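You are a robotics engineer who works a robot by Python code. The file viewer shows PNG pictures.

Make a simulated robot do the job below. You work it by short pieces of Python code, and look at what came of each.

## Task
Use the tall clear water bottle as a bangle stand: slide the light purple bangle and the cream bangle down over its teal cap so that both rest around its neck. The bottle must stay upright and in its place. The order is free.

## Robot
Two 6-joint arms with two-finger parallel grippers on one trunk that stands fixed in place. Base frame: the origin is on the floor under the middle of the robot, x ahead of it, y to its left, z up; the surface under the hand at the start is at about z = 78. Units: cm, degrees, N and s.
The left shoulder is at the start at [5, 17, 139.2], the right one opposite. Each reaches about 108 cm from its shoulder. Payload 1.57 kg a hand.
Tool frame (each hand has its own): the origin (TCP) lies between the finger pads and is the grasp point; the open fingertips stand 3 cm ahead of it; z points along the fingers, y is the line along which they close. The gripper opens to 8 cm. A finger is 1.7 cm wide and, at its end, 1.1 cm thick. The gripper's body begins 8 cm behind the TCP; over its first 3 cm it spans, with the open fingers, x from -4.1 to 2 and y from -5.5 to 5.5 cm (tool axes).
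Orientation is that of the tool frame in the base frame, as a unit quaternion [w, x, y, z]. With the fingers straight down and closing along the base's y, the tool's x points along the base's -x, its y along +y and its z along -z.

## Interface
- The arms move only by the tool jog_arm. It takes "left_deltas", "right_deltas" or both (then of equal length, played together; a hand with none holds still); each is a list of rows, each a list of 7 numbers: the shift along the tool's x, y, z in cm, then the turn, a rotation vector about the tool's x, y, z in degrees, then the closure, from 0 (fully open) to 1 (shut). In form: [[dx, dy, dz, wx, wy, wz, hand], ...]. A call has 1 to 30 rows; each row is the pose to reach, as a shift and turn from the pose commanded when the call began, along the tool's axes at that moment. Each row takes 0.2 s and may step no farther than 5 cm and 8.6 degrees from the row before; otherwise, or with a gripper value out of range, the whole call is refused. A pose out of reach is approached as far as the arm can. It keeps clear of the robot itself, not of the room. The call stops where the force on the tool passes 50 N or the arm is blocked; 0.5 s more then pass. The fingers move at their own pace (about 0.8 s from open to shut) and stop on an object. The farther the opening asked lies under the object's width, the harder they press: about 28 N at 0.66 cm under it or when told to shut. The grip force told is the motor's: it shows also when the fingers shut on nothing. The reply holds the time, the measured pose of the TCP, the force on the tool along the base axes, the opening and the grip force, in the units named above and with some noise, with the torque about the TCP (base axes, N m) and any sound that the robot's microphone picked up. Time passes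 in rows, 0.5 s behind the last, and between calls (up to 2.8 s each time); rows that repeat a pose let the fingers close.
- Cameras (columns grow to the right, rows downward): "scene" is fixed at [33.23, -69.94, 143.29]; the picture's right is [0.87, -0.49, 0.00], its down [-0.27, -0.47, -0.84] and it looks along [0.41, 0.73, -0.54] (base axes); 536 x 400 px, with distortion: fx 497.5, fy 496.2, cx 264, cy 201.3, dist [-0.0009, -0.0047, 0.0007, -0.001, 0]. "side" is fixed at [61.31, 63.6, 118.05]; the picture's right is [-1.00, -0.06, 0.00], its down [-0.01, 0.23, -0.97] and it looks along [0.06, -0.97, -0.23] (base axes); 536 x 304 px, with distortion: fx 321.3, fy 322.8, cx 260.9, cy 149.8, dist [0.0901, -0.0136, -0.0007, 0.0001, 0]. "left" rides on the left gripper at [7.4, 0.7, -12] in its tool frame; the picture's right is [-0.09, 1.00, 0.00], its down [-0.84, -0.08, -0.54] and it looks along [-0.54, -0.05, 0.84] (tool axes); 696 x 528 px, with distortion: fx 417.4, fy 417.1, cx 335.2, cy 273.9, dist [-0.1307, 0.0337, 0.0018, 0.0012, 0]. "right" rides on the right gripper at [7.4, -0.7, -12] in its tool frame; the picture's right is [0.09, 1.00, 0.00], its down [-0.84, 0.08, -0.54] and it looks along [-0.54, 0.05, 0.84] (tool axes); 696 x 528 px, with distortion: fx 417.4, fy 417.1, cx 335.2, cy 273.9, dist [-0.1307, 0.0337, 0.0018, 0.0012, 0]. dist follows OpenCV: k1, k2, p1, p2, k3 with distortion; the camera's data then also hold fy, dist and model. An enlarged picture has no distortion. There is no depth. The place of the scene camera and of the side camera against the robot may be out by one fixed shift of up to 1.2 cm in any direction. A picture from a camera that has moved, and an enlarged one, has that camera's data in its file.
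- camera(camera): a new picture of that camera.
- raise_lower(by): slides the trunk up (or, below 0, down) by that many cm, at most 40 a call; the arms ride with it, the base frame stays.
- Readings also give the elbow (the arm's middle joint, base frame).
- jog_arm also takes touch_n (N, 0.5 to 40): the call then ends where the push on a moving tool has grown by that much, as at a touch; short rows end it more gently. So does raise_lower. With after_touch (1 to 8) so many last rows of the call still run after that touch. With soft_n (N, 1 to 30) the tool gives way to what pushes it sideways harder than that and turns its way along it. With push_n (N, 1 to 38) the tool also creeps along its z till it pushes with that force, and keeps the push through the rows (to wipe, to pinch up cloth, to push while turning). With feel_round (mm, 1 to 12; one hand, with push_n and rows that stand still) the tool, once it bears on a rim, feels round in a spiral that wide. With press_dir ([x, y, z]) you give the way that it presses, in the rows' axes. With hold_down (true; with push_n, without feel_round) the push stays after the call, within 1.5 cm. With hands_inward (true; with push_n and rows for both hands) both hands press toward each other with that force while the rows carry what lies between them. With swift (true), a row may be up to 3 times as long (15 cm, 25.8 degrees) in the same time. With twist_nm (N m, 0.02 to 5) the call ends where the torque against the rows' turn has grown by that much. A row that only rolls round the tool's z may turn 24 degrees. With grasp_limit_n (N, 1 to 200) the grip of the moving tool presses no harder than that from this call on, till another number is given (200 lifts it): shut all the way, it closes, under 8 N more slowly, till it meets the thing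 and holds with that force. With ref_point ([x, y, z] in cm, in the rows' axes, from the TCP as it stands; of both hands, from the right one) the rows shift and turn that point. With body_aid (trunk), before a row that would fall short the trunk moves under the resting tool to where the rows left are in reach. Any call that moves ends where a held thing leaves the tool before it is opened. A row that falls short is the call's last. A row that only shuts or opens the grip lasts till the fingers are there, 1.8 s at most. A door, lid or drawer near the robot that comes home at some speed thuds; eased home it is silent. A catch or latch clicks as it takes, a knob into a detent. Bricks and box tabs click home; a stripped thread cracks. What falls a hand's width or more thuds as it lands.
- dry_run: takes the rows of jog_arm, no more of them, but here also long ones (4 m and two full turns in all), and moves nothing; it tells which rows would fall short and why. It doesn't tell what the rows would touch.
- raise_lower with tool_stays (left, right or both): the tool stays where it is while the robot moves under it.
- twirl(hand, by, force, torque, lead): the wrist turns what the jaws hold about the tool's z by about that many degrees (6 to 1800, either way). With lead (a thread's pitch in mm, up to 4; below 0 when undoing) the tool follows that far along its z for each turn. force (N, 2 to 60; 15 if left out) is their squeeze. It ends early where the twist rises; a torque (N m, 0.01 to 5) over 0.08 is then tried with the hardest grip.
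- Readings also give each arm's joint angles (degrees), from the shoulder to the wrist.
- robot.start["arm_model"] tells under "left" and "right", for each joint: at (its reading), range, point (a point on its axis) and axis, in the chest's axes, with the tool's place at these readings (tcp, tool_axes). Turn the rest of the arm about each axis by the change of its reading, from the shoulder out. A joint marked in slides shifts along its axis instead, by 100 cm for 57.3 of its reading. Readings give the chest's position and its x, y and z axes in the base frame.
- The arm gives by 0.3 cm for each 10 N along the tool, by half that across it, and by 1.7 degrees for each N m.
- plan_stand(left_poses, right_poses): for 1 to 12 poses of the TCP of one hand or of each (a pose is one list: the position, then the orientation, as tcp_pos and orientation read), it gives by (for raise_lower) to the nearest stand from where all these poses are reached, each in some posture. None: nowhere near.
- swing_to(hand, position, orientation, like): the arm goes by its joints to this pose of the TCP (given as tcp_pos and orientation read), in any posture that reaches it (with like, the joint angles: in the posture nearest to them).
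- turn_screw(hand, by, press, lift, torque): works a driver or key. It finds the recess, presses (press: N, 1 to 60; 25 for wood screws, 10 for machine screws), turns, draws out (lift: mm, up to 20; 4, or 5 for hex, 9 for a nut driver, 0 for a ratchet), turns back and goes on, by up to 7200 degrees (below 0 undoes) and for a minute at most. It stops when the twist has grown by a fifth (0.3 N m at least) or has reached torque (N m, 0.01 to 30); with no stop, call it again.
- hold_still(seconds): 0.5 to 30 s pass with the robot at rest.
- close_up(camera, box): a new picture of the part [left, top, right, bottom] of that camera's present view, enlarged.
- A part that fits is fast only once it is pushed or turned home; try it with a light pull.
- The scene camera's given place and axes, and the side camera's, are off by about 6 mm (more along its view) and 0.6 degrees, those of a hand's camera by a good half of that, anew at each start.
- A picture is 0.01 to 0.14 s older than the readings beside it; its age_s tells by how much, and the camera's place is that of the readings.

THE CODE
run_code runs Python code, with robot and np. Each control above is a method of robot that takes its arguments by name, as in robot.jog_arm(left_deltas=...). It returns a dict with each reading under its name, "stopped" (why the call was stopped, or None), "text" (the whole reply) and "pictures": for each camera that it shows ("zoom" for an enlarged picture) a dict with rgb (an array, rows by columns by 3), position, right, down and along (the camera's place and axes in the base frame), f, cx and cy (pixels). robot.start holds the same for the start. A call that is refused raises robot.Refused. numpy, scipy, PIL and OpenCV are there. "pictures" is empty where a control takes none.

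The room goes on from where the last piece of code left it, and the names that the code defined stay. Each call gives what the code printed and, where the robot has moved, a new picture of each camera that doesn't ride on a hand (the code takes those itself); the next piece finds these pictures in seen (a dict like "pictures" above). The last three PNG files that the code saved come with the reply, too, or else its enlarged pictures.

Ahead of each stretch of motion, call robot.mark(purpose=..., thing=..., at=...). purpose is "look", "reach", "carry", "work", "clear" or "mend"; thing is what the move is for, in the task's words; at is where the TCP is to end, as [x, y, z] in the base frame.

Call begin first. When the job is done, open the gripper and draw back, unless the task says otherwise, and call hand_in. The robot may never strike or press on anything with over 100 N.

Request:
begin()

```text
The code runs in /workdir/runs/start0.
time_s: 0.0
left_tcp_pos: [79.48, 16.92, 116.95]
left_orientation: [0.001, 0.0, 1.0, 0.0]
left_force: [-0.4, -0.3, 0.1]
left_ft_torque: [0.0, 0.04, -0.02]
left_finger_gap: 7.98
left_finger_force: 0.1
left_joint angles: [0.0, 0.0, 7.9, 11.7, 0.0, -89.9, 0.0]
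left_elbow: [69.31, 16.92, 139.52]
right_tcp_pos: [59.04, -43.48, 117.06]
right_orientation: [-0.001, 0.0, 1.0, 0.0]
right_force: [-1.0, -0.9, -0.2]
right_ft_torque: [-0.03, -0.01, -0.02]
right_finger_gap: 8.0
right_finger_force: 0.1
right_joint angles: [26.1, 0.0, 5.6, 5.9, 0.0, -90.0, -26.1]
right_elbow: [49.76, -38.79, 139.1]
trunk travel left (down, up): [-89.7, 7.3]
chest position: [0.24, -0.07, 139.04]
chest axes: [[1.0, 0.0, -0.0015], [0.0, 1.0, 0.0004], [0.0015, -0.0004, 1.0]]
at 0 s; pictures: scene, side
```

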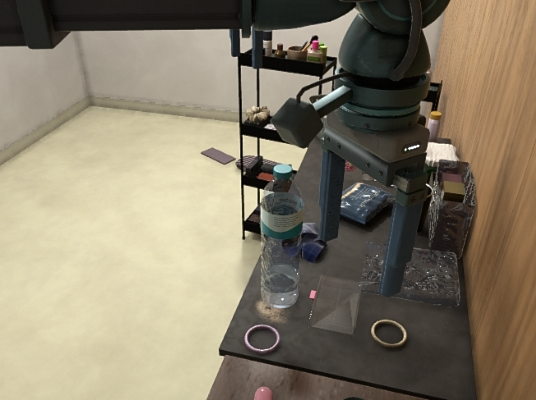

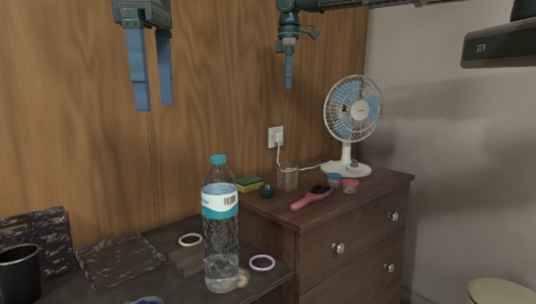

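```python
from PIL import Image
import cv2, json
def save(p,name,scale=1):
    im=Image.fromarray(np.asarray(p['rgb']).astype(np.uint8))
    if scale!=1: im=im.resize((int(im.width*scale),int(im.height*scale)),Image.LANCZOS)
    im.save(name)
def info(p): return {k:(np.round(v,4).tolist() if not isinstance(v,(str,type(None))) else v) for k,v in p.items() if k!='rgb'}
print(robot.start.keys())
print(robot.start['arm_model'])
P0={}
for c in ['scene','side','left','right']:
    r=robot.camera(camera=c); P0[c]=r['pictures'][c]; print(c,info(P0[c]))
save(P0['left'],'l.png');save(P0['right'],'r.png')
z=robot.close_up(camera='scene',box=[220,150,440,380])['pictures']['zoom']; save(z,'z.png'); print(info(z),z['rgb'].shape)
```

```text
dict_keys(['stopped', 'text', 'time_s', 'left_tcp_pos', 'left_orientation', 'left_force', 'left_ft_torque', 'left_finger_gap', 'left_finger_force', 'left_joint angles', 'left_elbow', 'right_tcp_pos', 'right_orientation', 'right_force', 'right_ft_torque', 'right_finger_gap', 'right_finger_force', 'right_joint angles', 'right_elbow', 'trunk travel left (down, up)', 'chest position', 'chest axes', 'pictures', 'arm_model'])
{'left': {'at': [-0.01, 0.0, 7.93, 11.65, -0.02, -89.94, 0.03], 'range': [[-107.0, 107.0], [0.0, 0.0], [0.0, 14.0], [0.0, 14.0], [-164.0, 164.0], [-115.0, 115.0], [-172.0, 172.0]], 'point': [[4.81, 17.05, -10.93], [4.79, 17.06, 0.07], [46.63, 17.05, 0.13], [68.97, 17.05, 0.17], [68.97, 17.05, 0.17], [78.97, 17.04, 0.18], [78.99, 17.04, -6.32]], 'axis': [[-0.0015, 0.0004, 1.0], [0.0, 0.0, 0.0], [1.0, -0.0002, 0.0015], [1.0, -0.0002, 0.0015], [-1.0, 0.0002, -0.0015], [-0.0002, -1.0, 0.0], [-0.0026, 0.0, 1.0]], 'slides': [False, False, True, True, False, False, False], 'tcp': [79.03, 17.04, -21.82], 'tool_axes': [[-1.0, -0.0004, -0.0026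], [-0.0004, 1.0, 0.0], [0.0026, 0.0, -1.0]]}, 'right': {'at': [26.13, 0.01, 5.59, 5.88, 0.01, -89.98, -26.14], 'range': [[-107.0, 107.0], [0.0, 0.0], [0.0, 14.0], [0.0, 14.0], [-164.0, 164.0], [-115.0, 115.0], [-172.0, 172.0]], 'point': [[4.81, -16.95, -10.91], [4.79, -16.94, 0.09], [38.69, -33.57, 0.14], [49.7, -38.98, 0.16], [49.7, -38.98, 0.16], [58.68, -43.38, 0.18], [58.69, -43.38, -6.32]], 'axis': [[0.0015, -0.0004, -1.0], [0.0, 0.0, 0.0], [0.8978, -0.4405, 0.0015], [0.8978, -0.4405, 0.0015], [0.8978, -0.4405, 0.0015], [-0.4405, -0.8978, -0.0005], [0.0019, -0.0004, -1.0]], 'slides': [False, False, True, True, False, False, False], 'tcp': [58.72, -43.39, -21.82], 'tool_axes': [[-1.0, 0.0, -0.0019], [-0.0001, 1.0, -0.0004], [0.0019, -0.0004, -1.0]]}}
scene {'position': [33.23, -69.94, 143.29], 'right': [0.8711, -0.4911, 0.0], 'down': [-0.2659, -0.4716, -0.8408], 'along': [0.4129, 0.7324, -0.5414], 'f': 497.5, 'cx': 264.0, 'cy': 201.3, 'fy': 496.2, 'dist': [-0.0009, -0.0047, 0.0007, -0.001, 0.0], 'model': 'radial', 'age_s': 0.083}
side {'position': [61.31, 63.6, 118.05], 'right': [-0.9983, -0.0583, 0.0], 'down': [-0.0137, 0.2344, -0.972], 'along': [0.0567, -0.9704, -0.2348], 'f': 321.3, 'cx': 260.9, 'cy': 149.8, 'fy': 322.8, 'dist': [0.0901, -0.0136, -0.0007, 0.0001, 0.0], 'model': 'radial', 'age_s': 0.082}
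left {'position': [71.99, 17.59, 129.08], 'right': [0.0906, 0.9959, -0.0001], 'down': [0.8373, -0.0761, 0.5415], 'along': [0.5393, -0.0491, -0.8406], 'f': 417.4, 'cx': 335.2, 'cy': 273.9, 'fy': 417.1, 'dist': [-0.1307, 0.0337, 0.0018, 0.0012, 0.0], 'model': 'radial', 'age_s': 0.037}
right {'position': [51.78, -44.13, 129.16], 'right': [-0.0927, 0.9956, -0.0005], 'down': [0.8367, 0.0782, 0.5422], 'along': [0.5398, 0.0499, -0.8403], 'f': 417.4, 'cx': 335.2, 'cy': 273.9, 'fy': 417.1, 'dist': [-0.1307, 0.0337, 0.0018, 0.0012, 0.0], 'model': 'radial', 'age_s': 0.018}
{'position': [33.23, -69.94, 143.29], 'right': [0.8711, -0.4911, 0.0], 'down': [-0.2659, -0.4716, -0.8408], 'along': [0.4129, 0.7324, -0.5414], 'f': 853.0, 'cx': 154.6, 'cy': 88.2, 'age_s': 0.083} (396, 536, 3)
at 0 s; pictures: l.png, r.png, z.png
```

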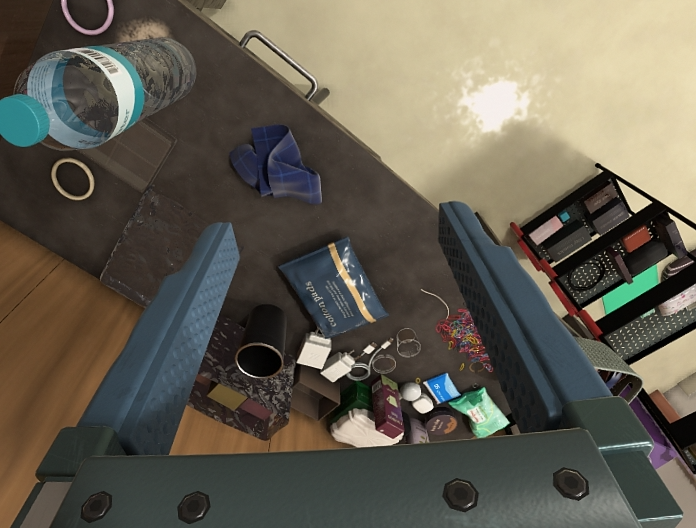

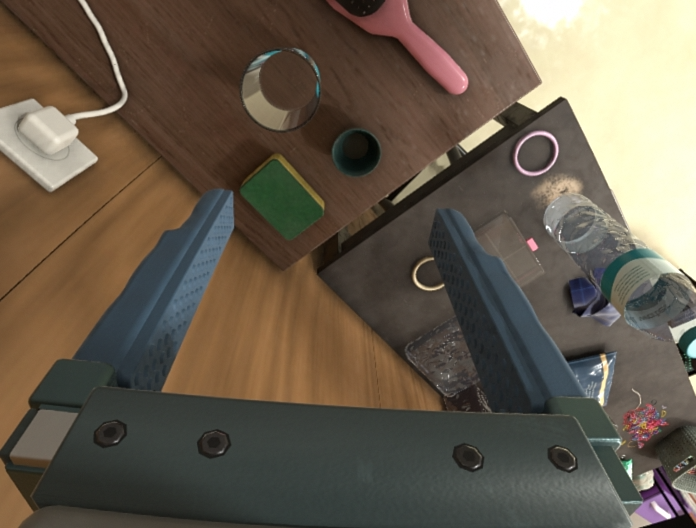

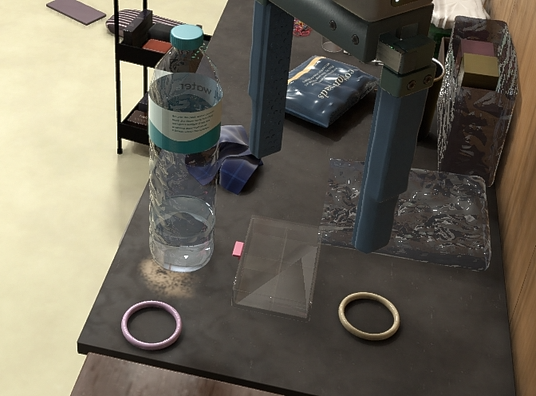

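```python
def zoom(c,box,name=None):
    z=robot.close_up(camera=c,box=box)['pictures']['zoom']
    if name: save(z,name)
    return z
Z={}
Z['sp']=zoom('scene',[230,315,296,365],'a.png')
Z['sc']=zoom('scene',[356,309,422,359],'b.png')
Z['sb']=zoom('scene',[230,155,340,237],'c.png')
for k in Z: print(k,info(Z[k]),Z[k]['rgb'].shape)
```

```text
sp {'position': [33.23, -69.94, 143.29], 'right': [0.8711, -0.4911, 0.0], 'down': [-0.2659, -0.4716, -0.8408], 'along': [0.4129, 0.7324, -0.5414], 'f': 3927.2, 'cx': 275.7, 'cy': -899.2, 'age_s': 0.083} (396, 536, 3)
sc {'position': [33.23, -69.94, 143.29], 'right': [0.8711, -0.4911, 0.0], 'down': [-0.2659, -0.4716, -0.8408], 'along': [0.4129, 0.7324, -0.5414], 'f': 3927.2, 'cx': -719.9, 'cy': -852.4, 'age_s': 0.083} (396, 536, 3)
sb {'position': [33.23, -69.94, 143.29], 'right': [0.8711, -0.4911, 0.0], 'down': [-0.2659, -0.4716, -0.8408], 'along': [0.4129, 0.7324, -0.5414], 'f': 2394.1, 'cx': 166.7, 'cy': 223.2, 'age_s': 0.083} (396, 536, 3)
at 0 s; pictures: a.png, b.png, c.png
```

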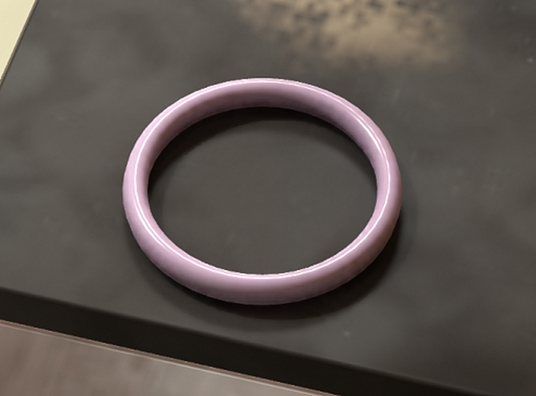

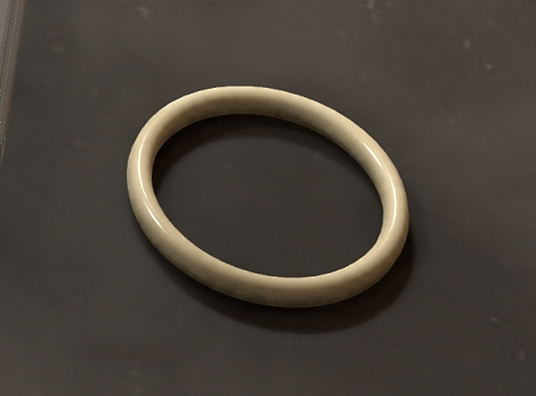

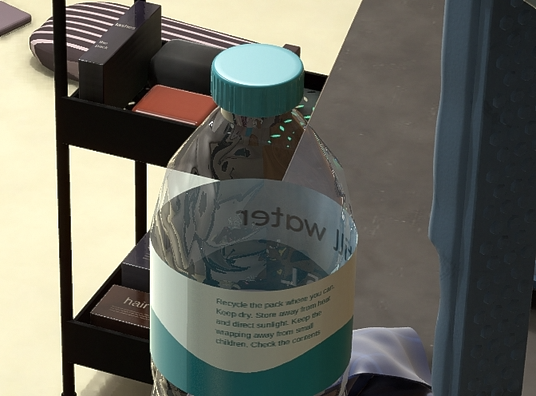

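```python
Z['dp']=zoom('side',[220,240,308,290],'a.png')
Z['dc']=zoom('side',[150,215,238,265],'b.png')
Z['db']=zoom('side',[160,145,280,213],'c.png')
for k in ['dp','dc','db']: print(k,info(Z[k]),Z[k]['rgb'].shape)
```

```text
dp {'position': [61.31, 63.6, 118.05], 'right': [-0.9983, -0.0583, 0.0], 'down': [-0.0137, 0.2344, -0.972], 'along': [0.0567, -0.9704, -0.2348], 'f': 1974.1, 'cx': 249.2, 'cy': -542.8, 'age_s': 0.082} (306, 536, 3)
dc {'position': [61.31, 63.6, 118.05], 'right': [-0.9983, -0.0583, 0.0], 'down': [-0.0137, 0.2344, -0.972], 'along': [0.0567, -0.9704, -0.2348], 'f': 1983.1, 'cx': 675.5, 'cy': -394.7, 'age_s': 0.082} (306, 536, 3)
db {'position': [61.31, 63.6, 118.05], 'right': [-0.9983, -0.0583, 0.0], 'down': [-0.0137, 0.2344, -0.972], 'along': [0.0567, -0.9704, -0.2348], 'f': 1445.8, 'cx': 450.2, 'cy': 22.6, 'age_s': 0.082} (306, 536, 3)
at 0 s; pictures: a.png, b.png, c.png
```

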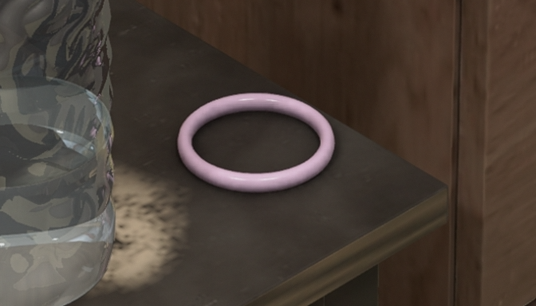

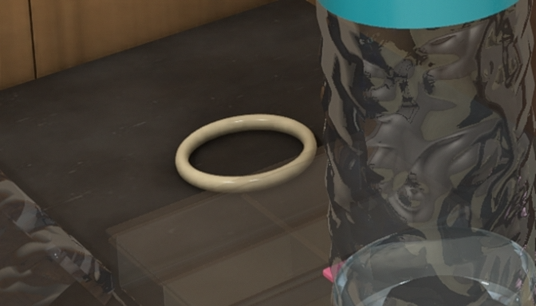

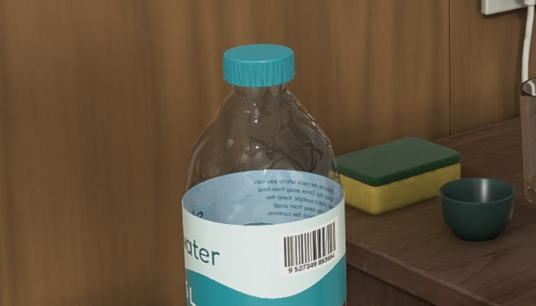

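```python
Z['rp']=zoom('right',[480,110,596,198],'a.png')
Z['lc']=zoom('left',[15,135,131,223],'b.png')
Z['lb']=zoom('left',[0,0,220,167],'c.png')
for k in ['rp','lc','lb']: print(k,info(Z[k]),Z[k]['rgb'].shape)
```

```text
rp {'position': [51.78, -44.13, 129.16], 'right': [-0.0927, 0.9956, -0.0005], 'down': [0.8367, 0.0782, 0.5422], 'along': [0.5398, 0.0499, -0.8403], 'f': 2200.0, 'cx': -778.2, 'cy': 931.8, 'age_s': 0.018} (524, 696, 3)
lc {'position': [71.99, 17.59, 129.08], 'right': [0.0906, 0.9959, -0.0001], 'down': [0.8373, -0.0761, 0.5415], 'along': [0.5393, -0.0491, -0.8406], 'f': 2066.8, 'cx': 1744.1, 'cy': 772.8, 'age_s': 0.037} (524, 696, 3)
lb {'position': [71.99, 17.59, 129.08], 'right': [0.0906, 0.9959, -0.0001], 'down': [0.8373, -0.0761, 0.5415], 'along': [0.5393, -0.0491, -0.8406], 'f': 1071.1, 'cx': 989.6, 'cy': 804.0, 'age_s': 0.037} (524, 696, 3)
at 0 s; pictures: a.png, b.png, c.png
```

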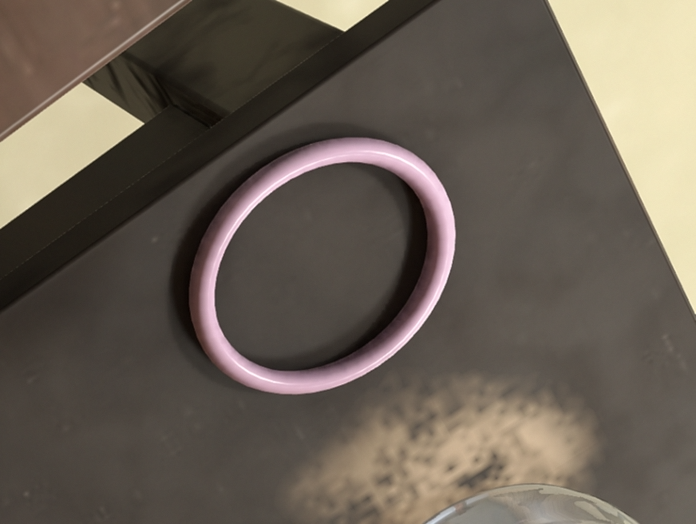

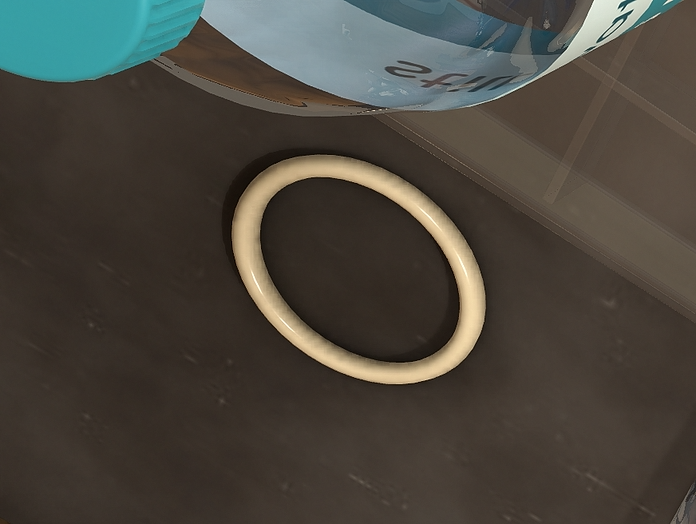

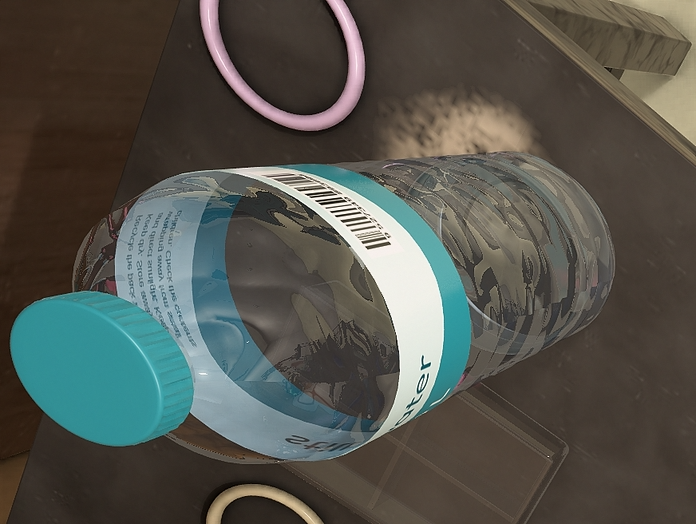

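```python
def ray(p,u,v):
    f=p['f']; fy=p.get('fy',f)
    if p.get('dist') is not None:
        K=np.array([[f,0,p['cx']],[0,fy,p['cy']],[0,0,1.]])
        x,y=cv2.undistortPointsIter(np.array([[[u,v]]],float),K,np.array(p['dist'],float),None,None,(3,100,1e-9))[0,0]
    else: x,y=(u-p['cx'])/f,(v-p['cy'])/fy
    d=x*np.array(p['right'])+y*np.array(p['down'])+np.array(p['along'])
    return np.array(p['position'],float),d/np.linalg.norm(d)
def proj(p,X):
    X=np.atleast_2d(X)-np.array(p['position'])
    c=X@np.array([p['right'],p['down'],p['along']]).T
    f=p['f']; fy=p.get('fy',f)
    K=np.array([[f,0,p['cx']],[0,fy,p['cy']],[0,0,1.]])
    d=np.array(p['dist'],float) if p.get('dist') is not None else np.zeros(5)
    return cv2.projectPoints(c.astype(float),np.zeros(3),np.zeros(3),K,d)[0][:,0]
def tri(rs):
    A=np.zeros((3,3));b=np.zeros(3)
    for o,d in rs:
        M=np.eye(3)-np.outer(d,d);A+=M;b+=M@o
    X=np.linalg.solve(A,b)
    return X.round(2),[round(float(np.linalg.norm(np.cross(X-o,d))),2) for o,d in rs]
def onz(r,z):
    o,d=r; return (o+d*(z-o[2])/d[2]).round(2)
pr=[ray(Z['sp'],262.5,191),ray(Z['dp'],256,142.5),ray(Z['rp'],322,266)]
cr=[ray(Z['sc'],268,196),ray(Z['dc'],246,153),ray(Z['lc'],359,269)]
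br=[ray(Z['sb'],257.5,65),ray(Z['db'],258.5,52.5),ray(Z['lb'],85,371)]
for n,rs in [('purple',pr),('cream',cr),('cap',br)]:
    X,e=tri(rs); print(n,X,e,[onz(r,X[2]) for r in rs])
    if n!='cap': print('  z78.5',[onz(r,78.5) for r in rs])
print(tri([ray(Z['rp'],322,266),ray(P0['left'],87,12)]))
print(tri([ray(Z['lc'],359,269),ray(P0['right'],429.5,274)]))
```

```text
purple [ 65.66 -12.52  69.13] [0.39, 0.2, 0.56] [array([ 65.4 , -12.21,  69.13]), array([ 65.46, -12.42,  69.13]), array([ 66.13, -12.81,  69.13])]
  z78.5 [array([ 61.34, -19.51,  78.5 ]), array([64.66,  2.14, 78.5 ]), array([ 63.89, -17.7 ,  78.5 ])]
cream [ 87.82 -23.84  69.58] [0.69, 0.75, 1.29] [array([ 87.23, -23.46,  69.58]), array([ 87.23, -22.41,  69.58]), array([ 88.78, -25.11,  69.58])]
  z78.5 [array([ 80.69, -29.08,  78.5 ]), array([82.46, -6.58, 78.5 ]), array([ 86.27, -18.71,  78.5 ])]
cap [ 74.7   -4.68 100.45] [0.74, 0.55, 0.95] [array([ 74.1 ,  -4.25, 100.45]), array([ 74.34,  -2.53, 100.45]), array([ 75.35,  -5.64, 100.45])]
(array([ 66.43, -13.63,  70.41]), [0.62, 0.62])
(array([ 88.5 , -24.71,  70.  ]), [0.17, 0.17])
at 0 s; pictures: none, as the robot has not moved
```

```python
def topmap(p,z,x0=40,x1=120,y0=-50,y1=50,s=8):
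    # picture: up=+x, left=+y
    xs=np.arange(x1,x0,-1/s); ys=np.arange(y1,y0,-1/s)
    Y,X=np.meshgrid(ys,xs)
    W=np.stack([X.ravel(),Y.ravel(),np.full(X.size,z)],1)
    uv=proj(p,W).reshape(X.shape+(2,)).astype(np.float32)
    im=cv2.remap(np.asarray(p['rgb']).astype(np.uint8),uv[...,0],uv[...,1],cv2.INTER_LINEAR)
    im=np.clip(255*(im/255.)**0.7,0,255).astype(np.uint8)
    for x in range(x0,x1+1,10):
        r=int((x1-x)*s); cv2.line(im,(0,r),(im.shape[1],r),(0,255,0),1); cv2.putText(im,str(x),(2,r-2),0,0.45,(255,0,0),1)
    for y in range(y0,y1+1,10):
        c=int((y1-y)*s); cv2.line(im,(c,0),(c,im.shape[0]),(0,255,0),1); cv2.putText(im,str(y),(c+2,12),0,0.45,(255,0,0),1)
    return im
Image.fromarray(topmap(P0['left'],69.3)).save('a.png')
Image.fromarray(topmap(P0['right'],69.3)).save('b.png')
Image.fromarray(topmap(P0['scene'],68.8)).save('c.png')
print(robot.dry_run(right_deltas=[[0,0,3,0,0,0,0]])['text'])
print(robot.dry_run(right_deltas=[[0,0,k*4,0,0,0,0] for k in range(1,8)])['text'])
print(robot.dry_run(right_deltas=[[-7,30,0,0,0,0,0],[-7,30,45,0,0,0,0]])['text'])
print(robot.dry_run(right_deltas=[[-29.5,19,0,0,0,0,0]])['text'])
print(robot.plan_stand(right_poses=[[66,-13,72.3,0,0,1,0],[88.3,-24.3,72.3,0,0,1,0]]))
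```

```text
right hand would fall short: row 1 (row 1: the arm can't take that pose from this posture; short by 3.0 cm and 0.0 degrees; no clear posture reaches the last pose from here; with body_aid the robot looks for a place from which the rows are in reach)
right hand would fall short: row 1, 2, 3, 4, 5, 6, 7 (row 1: the arm can't take that pose from this posture; short by 3.9 cm and 0.0 degrees; no clear posture reaches the last pose from here; with body_aid the robot looks for a place from which the rows are in reach)
right hand would fall short: row 2 (row 2: the arm can't take that pose from this posture; short by 45.0 cm and 0.0 degrees; the last pose is in reach with the trunk moved by -45.0 cm; with body_aid the robot looks for a place from which the rows are in reach)
every row is in reach
{'stopped': None, 'text': 'by: None', 'by': None, 'pictures': {}}
at 0 s; pictures: scene, side, a.png, b.png, c.png
```

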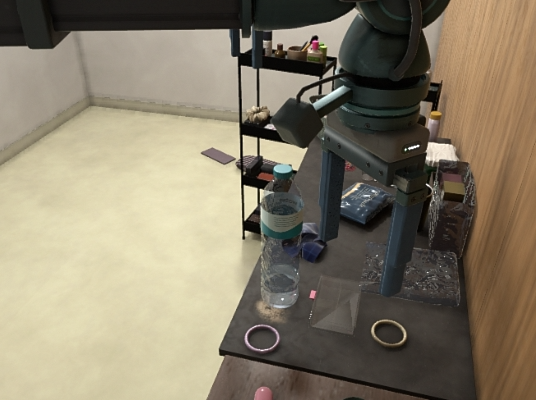

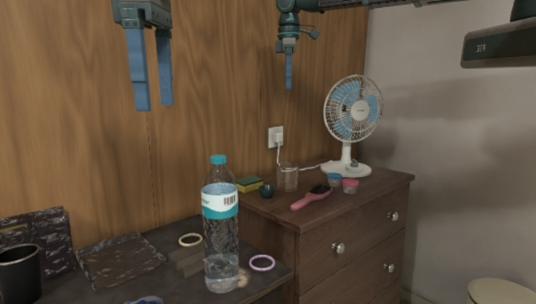

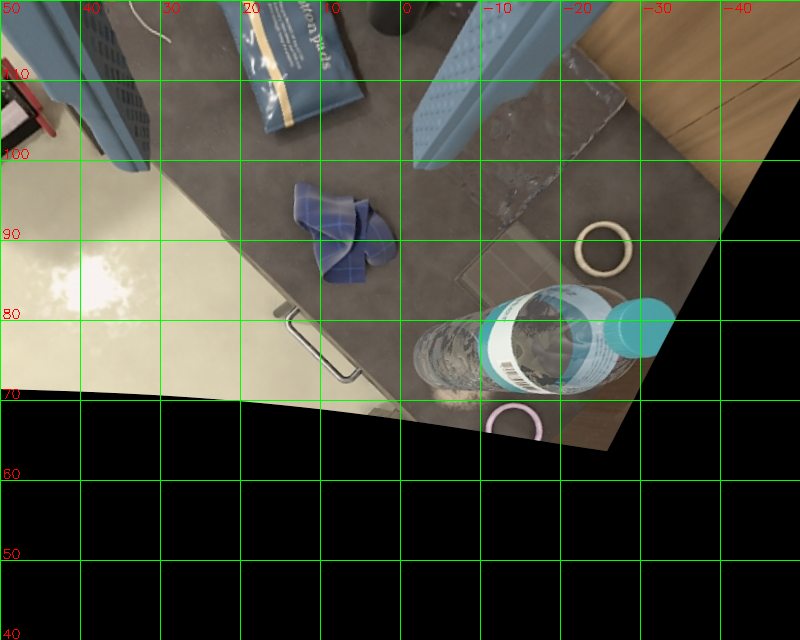

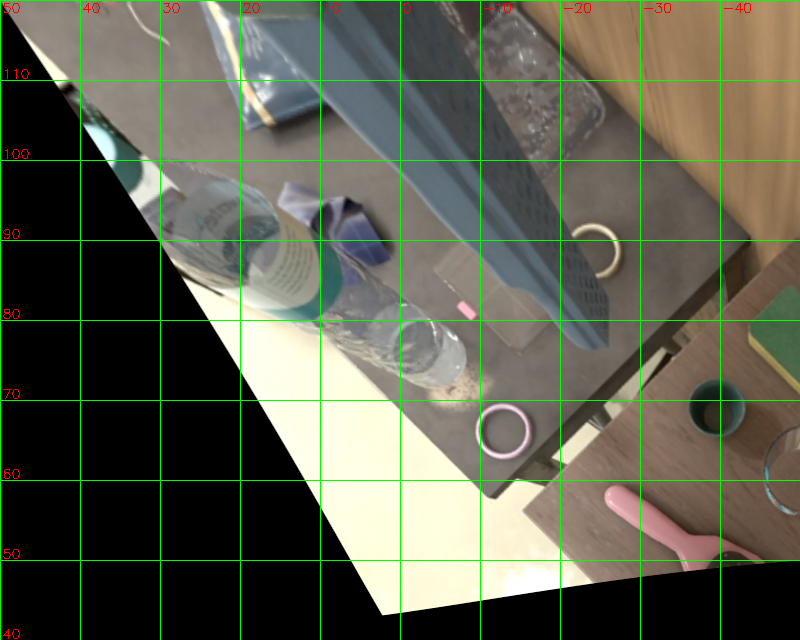

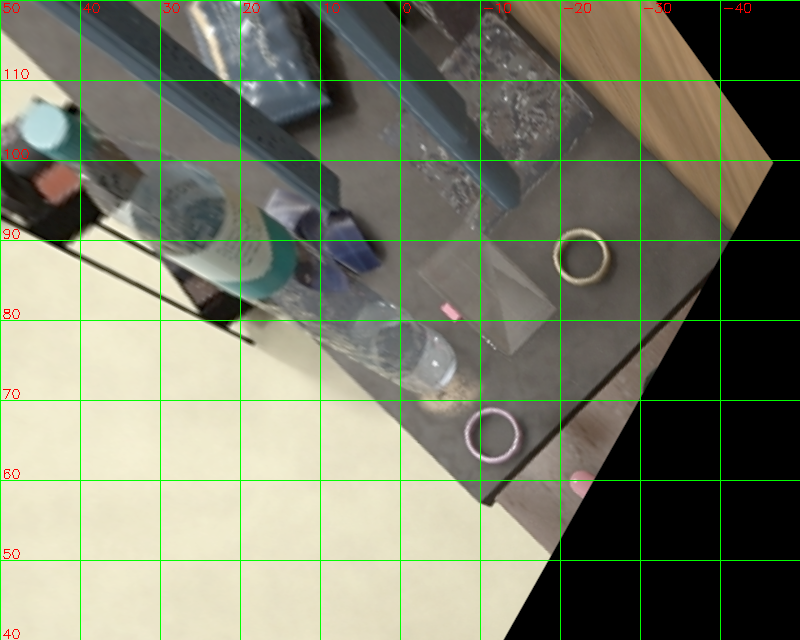

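```python
from scipy.spatial.transform import Rotation as R
def q2R(q): return R.from_quat([q[1],q[2],q[3],q[0]])
def R2q(r): q=r.as_quat(); return [q[3],q[0],q[1],q[2]]
def down(yaw): return R.from_euler('z',yaw,degrees=True)*q2R([0,0,1,0])
for p in [[66,-13,72.3],[88.6,-24.3,72.3],[66,-13,80],[75,-5,100]]:
    print(p,robot.plan_stand(right_poses=[p+list(map(float,R2q(down(40))))])['text'])
print(robot.dry_run(right_deltas=[[-29.5,19,0,0,0,0,0],[-29.5,19,44.8,0,0,0,0]])['text'])
zoom('side',[230,0,536,174],'a.png')
zoom('side',[360,200,536,304],'b.png')
save(P0['scene'],'c.png',2)
print(onz(ray(P0['right'],541,84),78),onz(ray(P0['right'],284,269),78))
```

```text
[66, -13, 72.3] by: None
[88.6, -24.3, 72.3] by: None
[66, -13, 80] by: None
[75, -5, 100] by: None
right hand would fall short: row 2 (row 2: the arm is stretched; short by 44.9 cm and 0.0 degrees; no clear posture reaches the last pose from here; with body_aid the robot looks for a place from which the rows are in reach)
[ 55.77 -19.43  78.  ] [ 84.49 -48.57  78.  ]
at 0 s; pictures: scene, side, a.png, b.png, c.png
```

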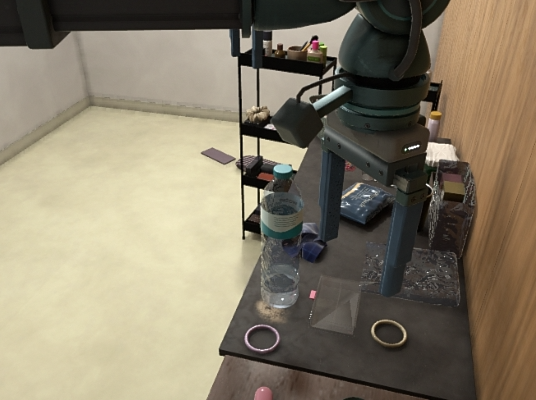

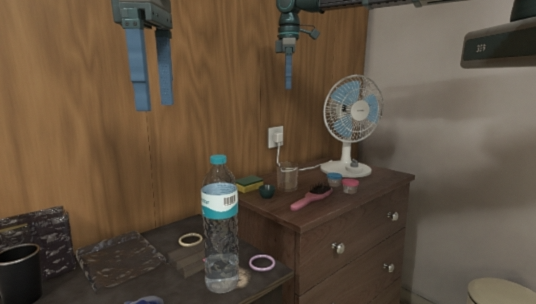

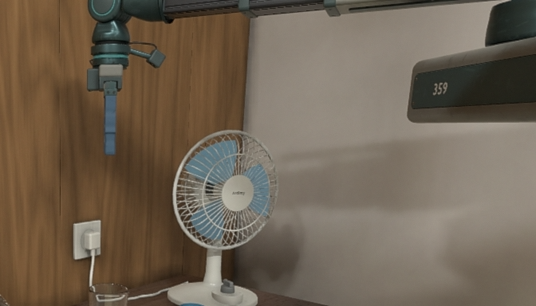

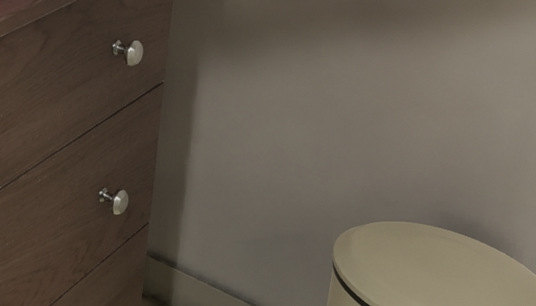

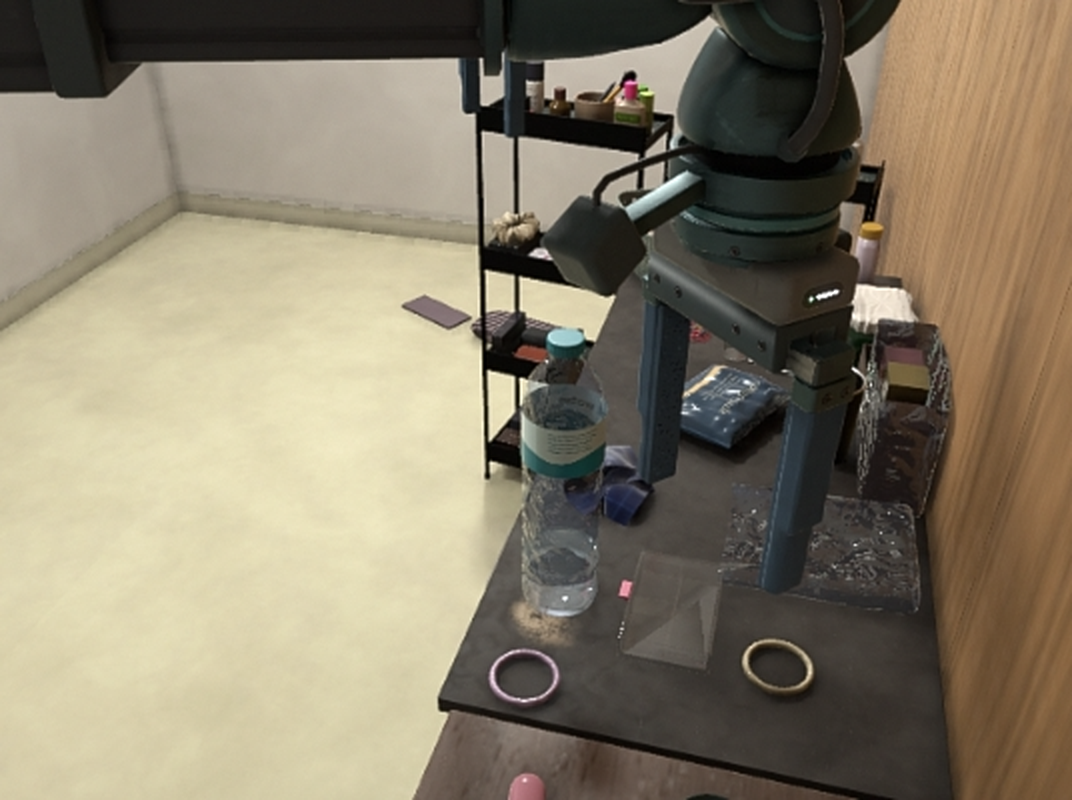

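```python
S=dict(robot.start)
def upd(r):
    global S
    S.update({k:v for k,v in r.items() if k not in('pictures',)})
    print('t',r.get('time_s'),'stopped',r['stopped'],'R',r['right_tcp_pos'],r['right_orientation'],'F',r['right_force'],'gap',r['right_finger_gap'],r['right_finger_force'],'L',r['left_tcp_pos'],r['left_force'])
    for l in r['text'].split('\n'):
        if 'sound' in l.lower() or 'heard' in l.lower(): print(l)
    return r
YAW={'right':0.,'left':0.}
def rows(hand,xy,yaw,n,g,g0=None):
    p=np.array(S[hand+'_tcp_pos']); R0=down(YAW[hand])
    d=R0.inv().apply([xy[0]-p[0],xy[1]-p[1],0]); w=np.array([0,0,-(yaw-YAW[hand])])
    out=[]
    for i in range(1,n+1):
        t=i/n; s=3*t*t-2*t**3
        gg=g if g0 is None else g0+(g-g0)*s
        out.append([float(x) for x in list(d*s)+list(w*s)+[gg]])
    return out
rr=rows('right',[66.2,-13.0],42,11,0); lr=rows('left',[55,16.9],0,11,0)
print(robot.dry_run(right_deltas=rr,left_deltas=lr)['text'])
robot.mark(purpose='reach',thing='light purple bangle',at=[66.2,-13.0,72.3])
r=upd(robot.jog_arm(right_deltas=rr,left_deltas=lr)); YAW['right']=42
print(r['text']); print(r['pictures'].keys())
P1=robot.camera(camera='right')['pictures']['right']; save(P1,'a.png'); print(info(P1))
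```

```text
every row is in reach
t 2.6 stopped None R [66.24, -12.82, 117.04] [-0.001, -0.359, 0.933, -0.002] F [-0.2, 0.2, -0.5] gap 8.0 0.0 L [54.79, 16.95, 117.02] [-1.1, 1.0, 0.4]
time_s: 2.6
left_tcp_pos: [54.79, 16.95, 117.02]
left_orientation: [0.001, 0.0, 1.0, 0.0]
left_force: [-1.1, 1.0, 0.4]
left_ft_torque: [0.0, 0.03, -0.01]
left_finger_gap: 7.98
left_finger_force: 0.0
left_joint angles: [-0.1, 0.0, 1.0, 4.5, 0.0, -90.0, 0.1]
left_elbow: [44.4, 17.17, 138.98]
right_tcp_pos: [66.24, -12.82, 117.04]
right_orientation: [-0.001, -0.359, 0.933, -0.002]
right_force: [-0.2, 0.2, -0.5]
right_ft_torque: [0.03, 0.04, 0.02]
right_finger_gap: 8.0
right_finger_force: 0.0
right_joint angles: [-4.0, 0.0, 5.9, 6.2, -0.3, -90.0, -38.1]
right_elbow: [56.15, -13.59, 139.17]
left joints allow a turn about the tool's z of: [170.0, -170.0]
right joints allow a turn about the tool's z of: [210.0, -130.0]
trunk travel left (down, up): [-89.7, 7.3]
chest position: [0.18, 0.09, 139.18]
chest axes: [[1.0, 0.0, -0.0012], [0.0, 1.0, -0.0001], [0.0012, 0.0001, 1.0]]
dict_keys([])
{'position': [61.26, -18.26, 129.18], 'right': [-0.7363, 0.6766, -0.0017], 'down': [0.5698, 0.6215, 0.5376], 'along': [0.3649, 0.3949, -0.8432], 'f': 417.4, 'cx': 335.2, 'cy': 273.9, 'fy': 417.1, 'dist': [-0.1307, 0.0337, 0.0018, 0.0012, 0.0], 'model': 'radial', 'age_s': 0.035}
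at 3 s; pictures: scene, side, a.png
```

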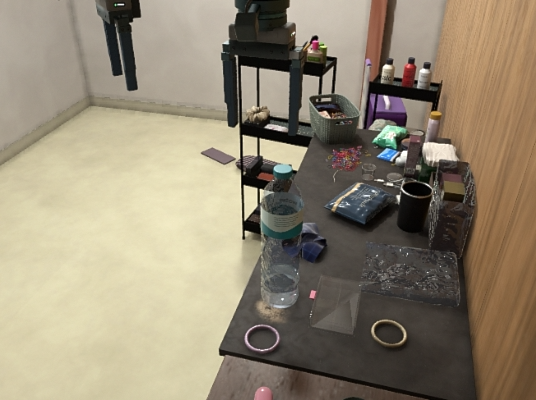

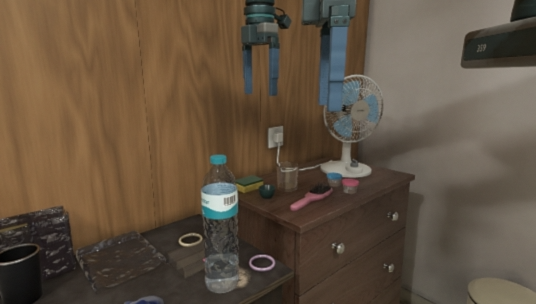

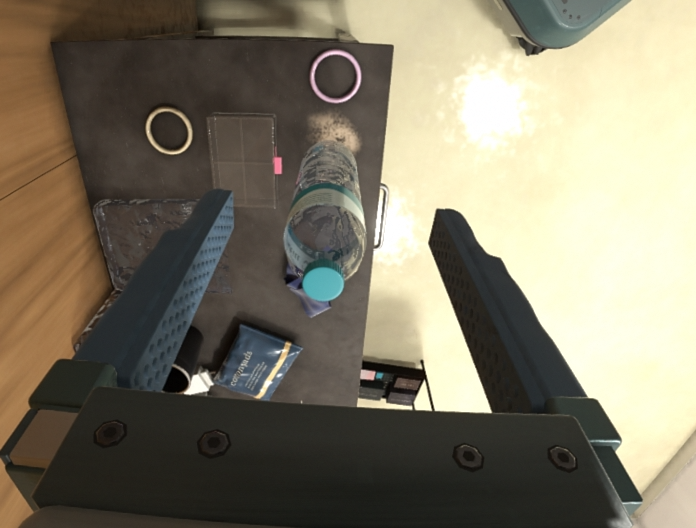

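```python
def zat(c,P,X,half,name=None):
    u,v=proj(P,X)[0]; H,W=P['rgb'].shape[:2]; hv=half*H/W
    box=[int(round(u-half)),int(round(v-hv)),int(round(u+half)),int(round(v+hv))]
    box=[max(0,box[0]),max(0,box[1]),min(W,box[2]),min(H,box[3])]
    return zoom(c,box,name)
Z['r1p']=zat('right',P1,[66.2,-13,69.5],60,'a.png')
Z['r1c']=zat('right',P1,[88.6,-24.4,69.5],60,'b.png')
Z['r1b']=zat('right',P1,[75.2,-5.2,100.6],60,'c.png')
def ringfit(p,z,thr=None):
    im=np.asarray(p['rgb']).astype(np.uint8); g=cv2.GaussianBlur(im[...,0],(3,3),0)
    if thr is None: thr=np.median(g)+25
    m=(g>thr).astype(np.uint8)
    cs,h=cv2.findContours(m,cv2.RETR_CCOMP,cv2.CHAIN_APPROX_NONE)
    holes=[i for i in range(len(cs)) if h[0][i][3]>=0]
    i=max(holes,key=lambda i:cv2.contourArea(cs[i])); o=h[0][i][3]
    res=[]
    for c in (cs[o],cs[i]):
        pts=[]
        for u,v in c[::4,0]:
            oo,d=ray(p,u,v); pts.append((oo+d*(z-oo[2])/d[2])[:2])
        pts=np.array(pts)
        for it in range(3):
            A=np.c_[2*pts,np.ones(len(pts))]; s=np.linalg.lstsq(A,(pts**2).sum(1),rcond=None)[0]
            rad=np.sqrt(s[2]+s[0]**2+s[1]**2); e=np.linalg.norm(pts-s[:2],axis=1)-rad
            pts=pts[abs(e)<2.5*e.std()]
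        res.append([s[0],s[1],2*rad,e.std()])
    return np.round(res,3)
for k in ['rp','r1p','sp','dp','r1c','lc','sc']:
    for z in (69,70):
        try: print(k,z,ringfit(Z[k],z).tolist())
        except Exception as e: print(k,e)
```

```text
rp 69 [[66.273, -12.596, 6.835, 0.041], [66.287, -12.599, 5.827, 0.036]]
rp 70 [[66.032, -13.12, 6.721, 0.04], [66.046, -13.123, 5.73, 0.035]]
r1p 69 [[65.973, -13.24, 6.874, 0.019], [65.986, -13.23, 5.756, 0.022]]
r1p 70 [[65.895, -13.323, 6.76, 0.019], [65.907, -13.313, 5.66, 0.022]]
sp 69 [[65.561, -11.792, 6.743, 0.043], [65.584, -11.794, 5.75, 0.039]]
sp 70 [[65.126, -12.574, 6.652, 0.042], [65.149, -12.577, 5.672, 0.039]]
dp 69 [[65.494, -12.879, 7.156, 0.107], [65.503, -12.878, 5.253, 0.104]]
dp 70 [[65.408, -11.32, 7.01, 0.105], [65.418, -11.319, 5.146, 0.102]]
r1c 69 [[88.462, -24.475, 6.91, 0.039], [88.432, -24.48, 5.687, 0.035]]
r1c 70 [[88.01, -24.372, 6.795, 0.038], [87.981, -24.377, 5.593, 0.035]]
lc 69 [[89.06, -25.559, 7.119, 0.048], [89.047, -25.539, 5.664, 0.043]]
lc 70 [[88.776, -24.841, 7.001, 0.047], [88.763, -24.821, 5.57, 0.042]]
sc 69 [[87.814, -22.803, 6.767, 0.056], [87.778, -22.831, 5.657, 0.061]]
sc 70 [[87.079, -23.438, 6.676, 0.055], [87.044, -23.465, 5.581, 0.06]]
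at 3 s; pictures: a.png, b.png, c.png
```

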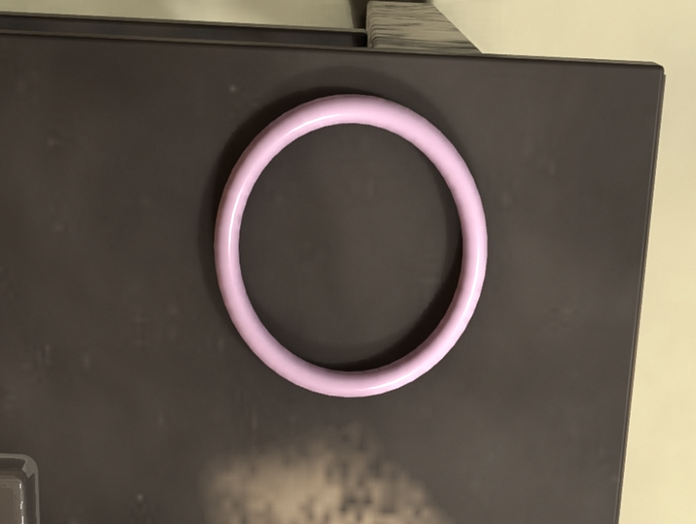

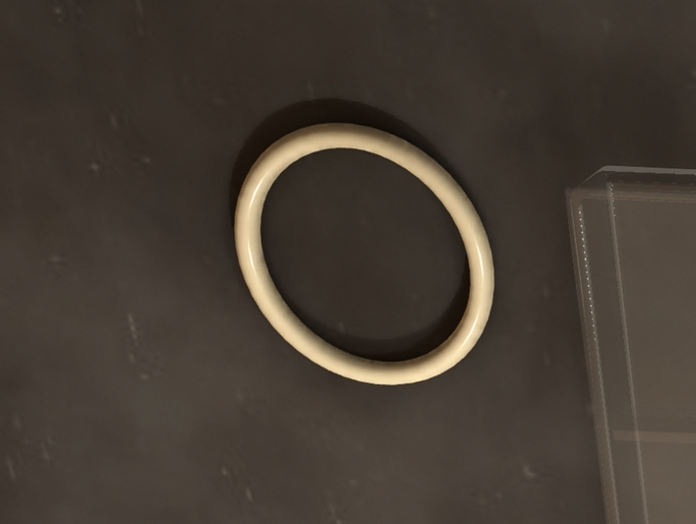

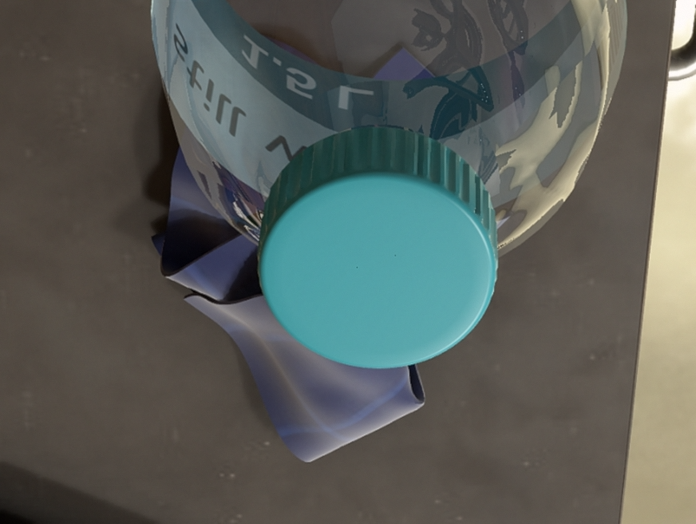

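```python
print(tri([ray(Z['r1b'],377,269),ray(Z['lb'],85,371)]), tri([ray(Z['r1b'],377,269)]+br))
r=upd(robot.raise_lower(by=-39))
P2=robot.camera(camera='right')['pictures']['right']; save(P2,'a.png'); print(info(P2))
Z['r2p']=zat('right',P2,[66,-13.3,70],130,'b.png')
for z in (69,70,71): print(z,ringfit(Z['r2p'],z).tolist(),ringfit(Z['r1p'],z).tolist())
```

```text
(array([ 75.07,  -5.06, 101.01]), [0.22, 0.22]) (array([ 74.8 ,  -4.74, 100.46]), [0.29, 0.85, 0.58, 0.85])
t 7.4 stopped None R [66.15, -12.9, 77.96] [-0.001, -0.358, 0.934, -0.001] F [-0.3, -0.4, 0.3] gap 8.0 0.1 L [54.81, 16.93, 77.97] [0.8, 0.0, 0.3]
{'position': [61.08, -18.3, 90.12], 'right': [-0.7347, 0.6784, -0.0028], 'down': [0.5697, 0.6193, 0.5404], 'along': [0.3683, 0.3954, -0.8415], 'f': 417.4, 'cx': 335.2, 'cy': 273.9, 'fy': 417.1, 'dist': [-0.1307, 0.0337, 0.0018, 0.0012, 0.0], 'model': 'radial', 'age_s': 0.018}
69 [[66.172, -13.084, 7.131, 0.029], [66.169, -13.071, 5.999, 0.041]] [[65.973, -13.24, 6.874, 0.019], [65.986, -13.23, 5.756, 0.022]]
70 [[65.931, -13.331, 6.793, 0.028], [65.928, -13.319, 5.715, 0.039]] [[65.895, -13.323, 6.76, 0.019], [65.907, -13.313, 5.66, 0.022]]
71 [[65.69, -13.578, 6.455, 0.027], [65.687, -13.567, 5.431, 0.037]] [[65.816, -13.407, 6.646, 0.018], [65.829, -13.397, 5.565, 0.022]]
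at 7 s; pictures: scene, side, a.png, b.png
```

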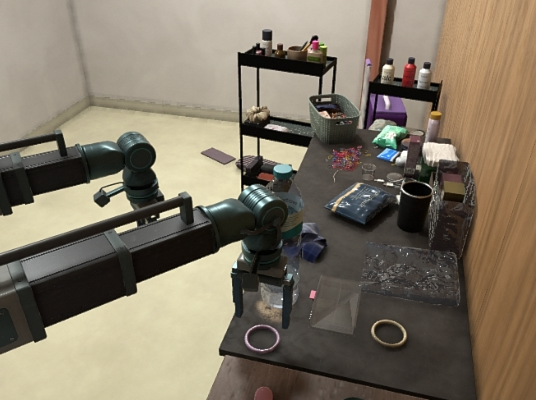

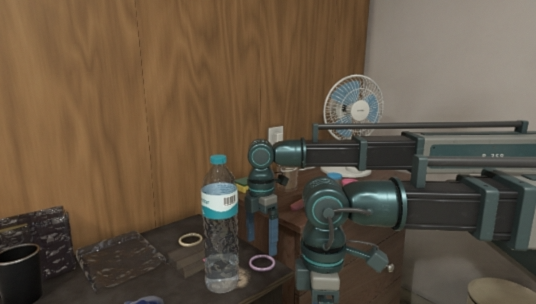

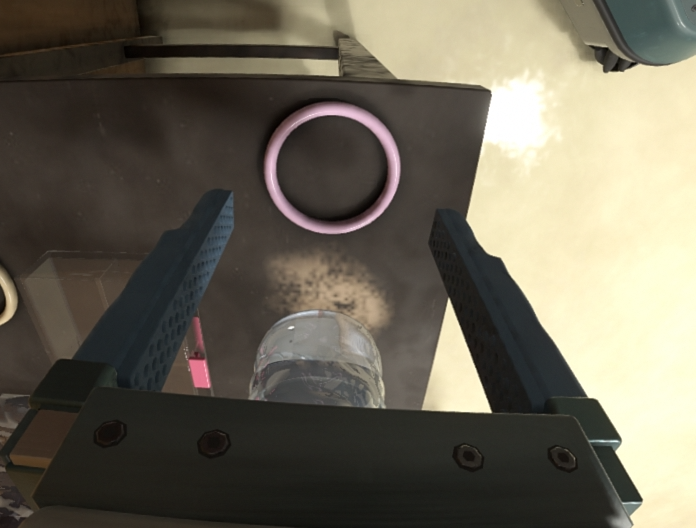

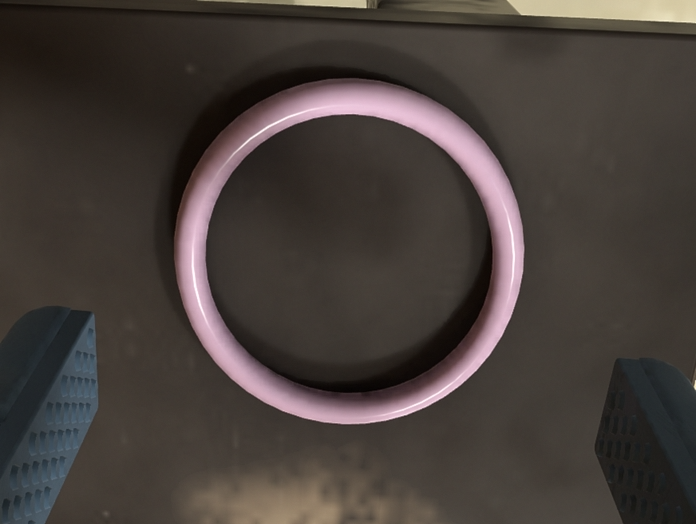

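```python
def totool(X,S=S): return q2R(S['right_orientation']).inv().apply(np.array(X)-np.array(S['right_tcp_pos'])).round(2)
zt=S['right_tcp_pos'][2]-3
for uv in [(93,312),(98,408),(617,358),(595,451)]:
    print(uv,totool(onz(ray(Z['r2p'],*uv),zt)))
print('ring',totool([65.89,-13.36,70.15]))
za=zoom('scene',[222,290,310,356],'a.png')
zb=zoom('side',[225,230,305,276],'b.png')
Rt=q2R(S['right_orientation']); T=np.array(S['right_tcp_pos'])
tips=T+Rt.apply([[.85,4,3],[-.85,4,3],[.85,-4,3],[-.85,-4,3]])
print(proj(za,tips).round(),proj(zb,tips).round(), proj(za,[65.89,-13.36,70.15]),proj(zb,[65.89,-13.36,70.15]))
```

```text
(93, 312) [ 1.12 -4.09  3.01]
(98, 408) [-0.49 -4.08  3.  ]
(617, 358) [1.12 3.95 3.  ]
(595, 451) [-0.51  3.96  2.99]
ring [ 0.48 -0.16  7.81]
[[147. 159.]
 [165. 122.]
 [393. 221.]
 [409. 182.]] [[314. 114.]
 [280. 129.]
 [186.  33.]
 [153.  46.]] [[276.48680105 290.69112114]] [[238.35196801 182.57288429]]
at 7 s; pictures: a.png, b.png
```

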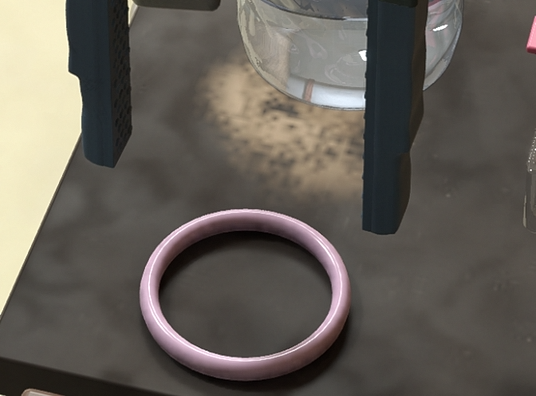

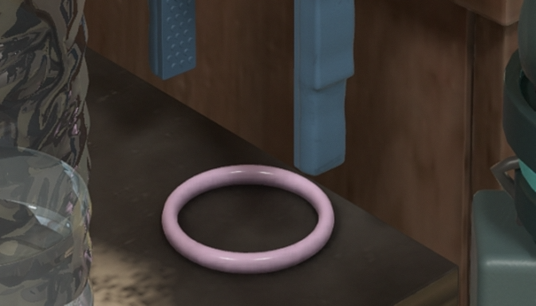

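```python
r=upd(robot.raise_lower(by=-5.15,touch_n=3))
P3=robot.camera(camera='right')['pictures']['right']
Z['r3p']=zat('right',P3,[66,-13.3,70],140,'c.png')
za=zoom('scene',[222,300,310,366],'a.png')
zb=zoom('side',[225,235,305,281],'b.png')
for z in (70,70.2): print(z,ringfit(Z['r3p'],z).tolist())
```

```text
t 11.3 stopped the force on the tool changed by as much as was asked; the commanded pose is now the measured one R [66.07, -12.91, 72.93] [-0.001, -0.358, 0.934, 0.0] F [1.3, -1.2, 6.7] gap 7.99 0.1 L [54.73, 17.1, 73.0] [0.0, 0.3, -0.1]
70 [[65.967, -13.316, 6.772, 0.034], [65.949, -13.315, 5.696, 0.047]]
70.2 [[65.903, -13.383, 6.682, 0.034], [65.885, -13.382, 5.62, 0.046]]
at 11 s; pictures: scene, side, c.png, a.png, b.png
```

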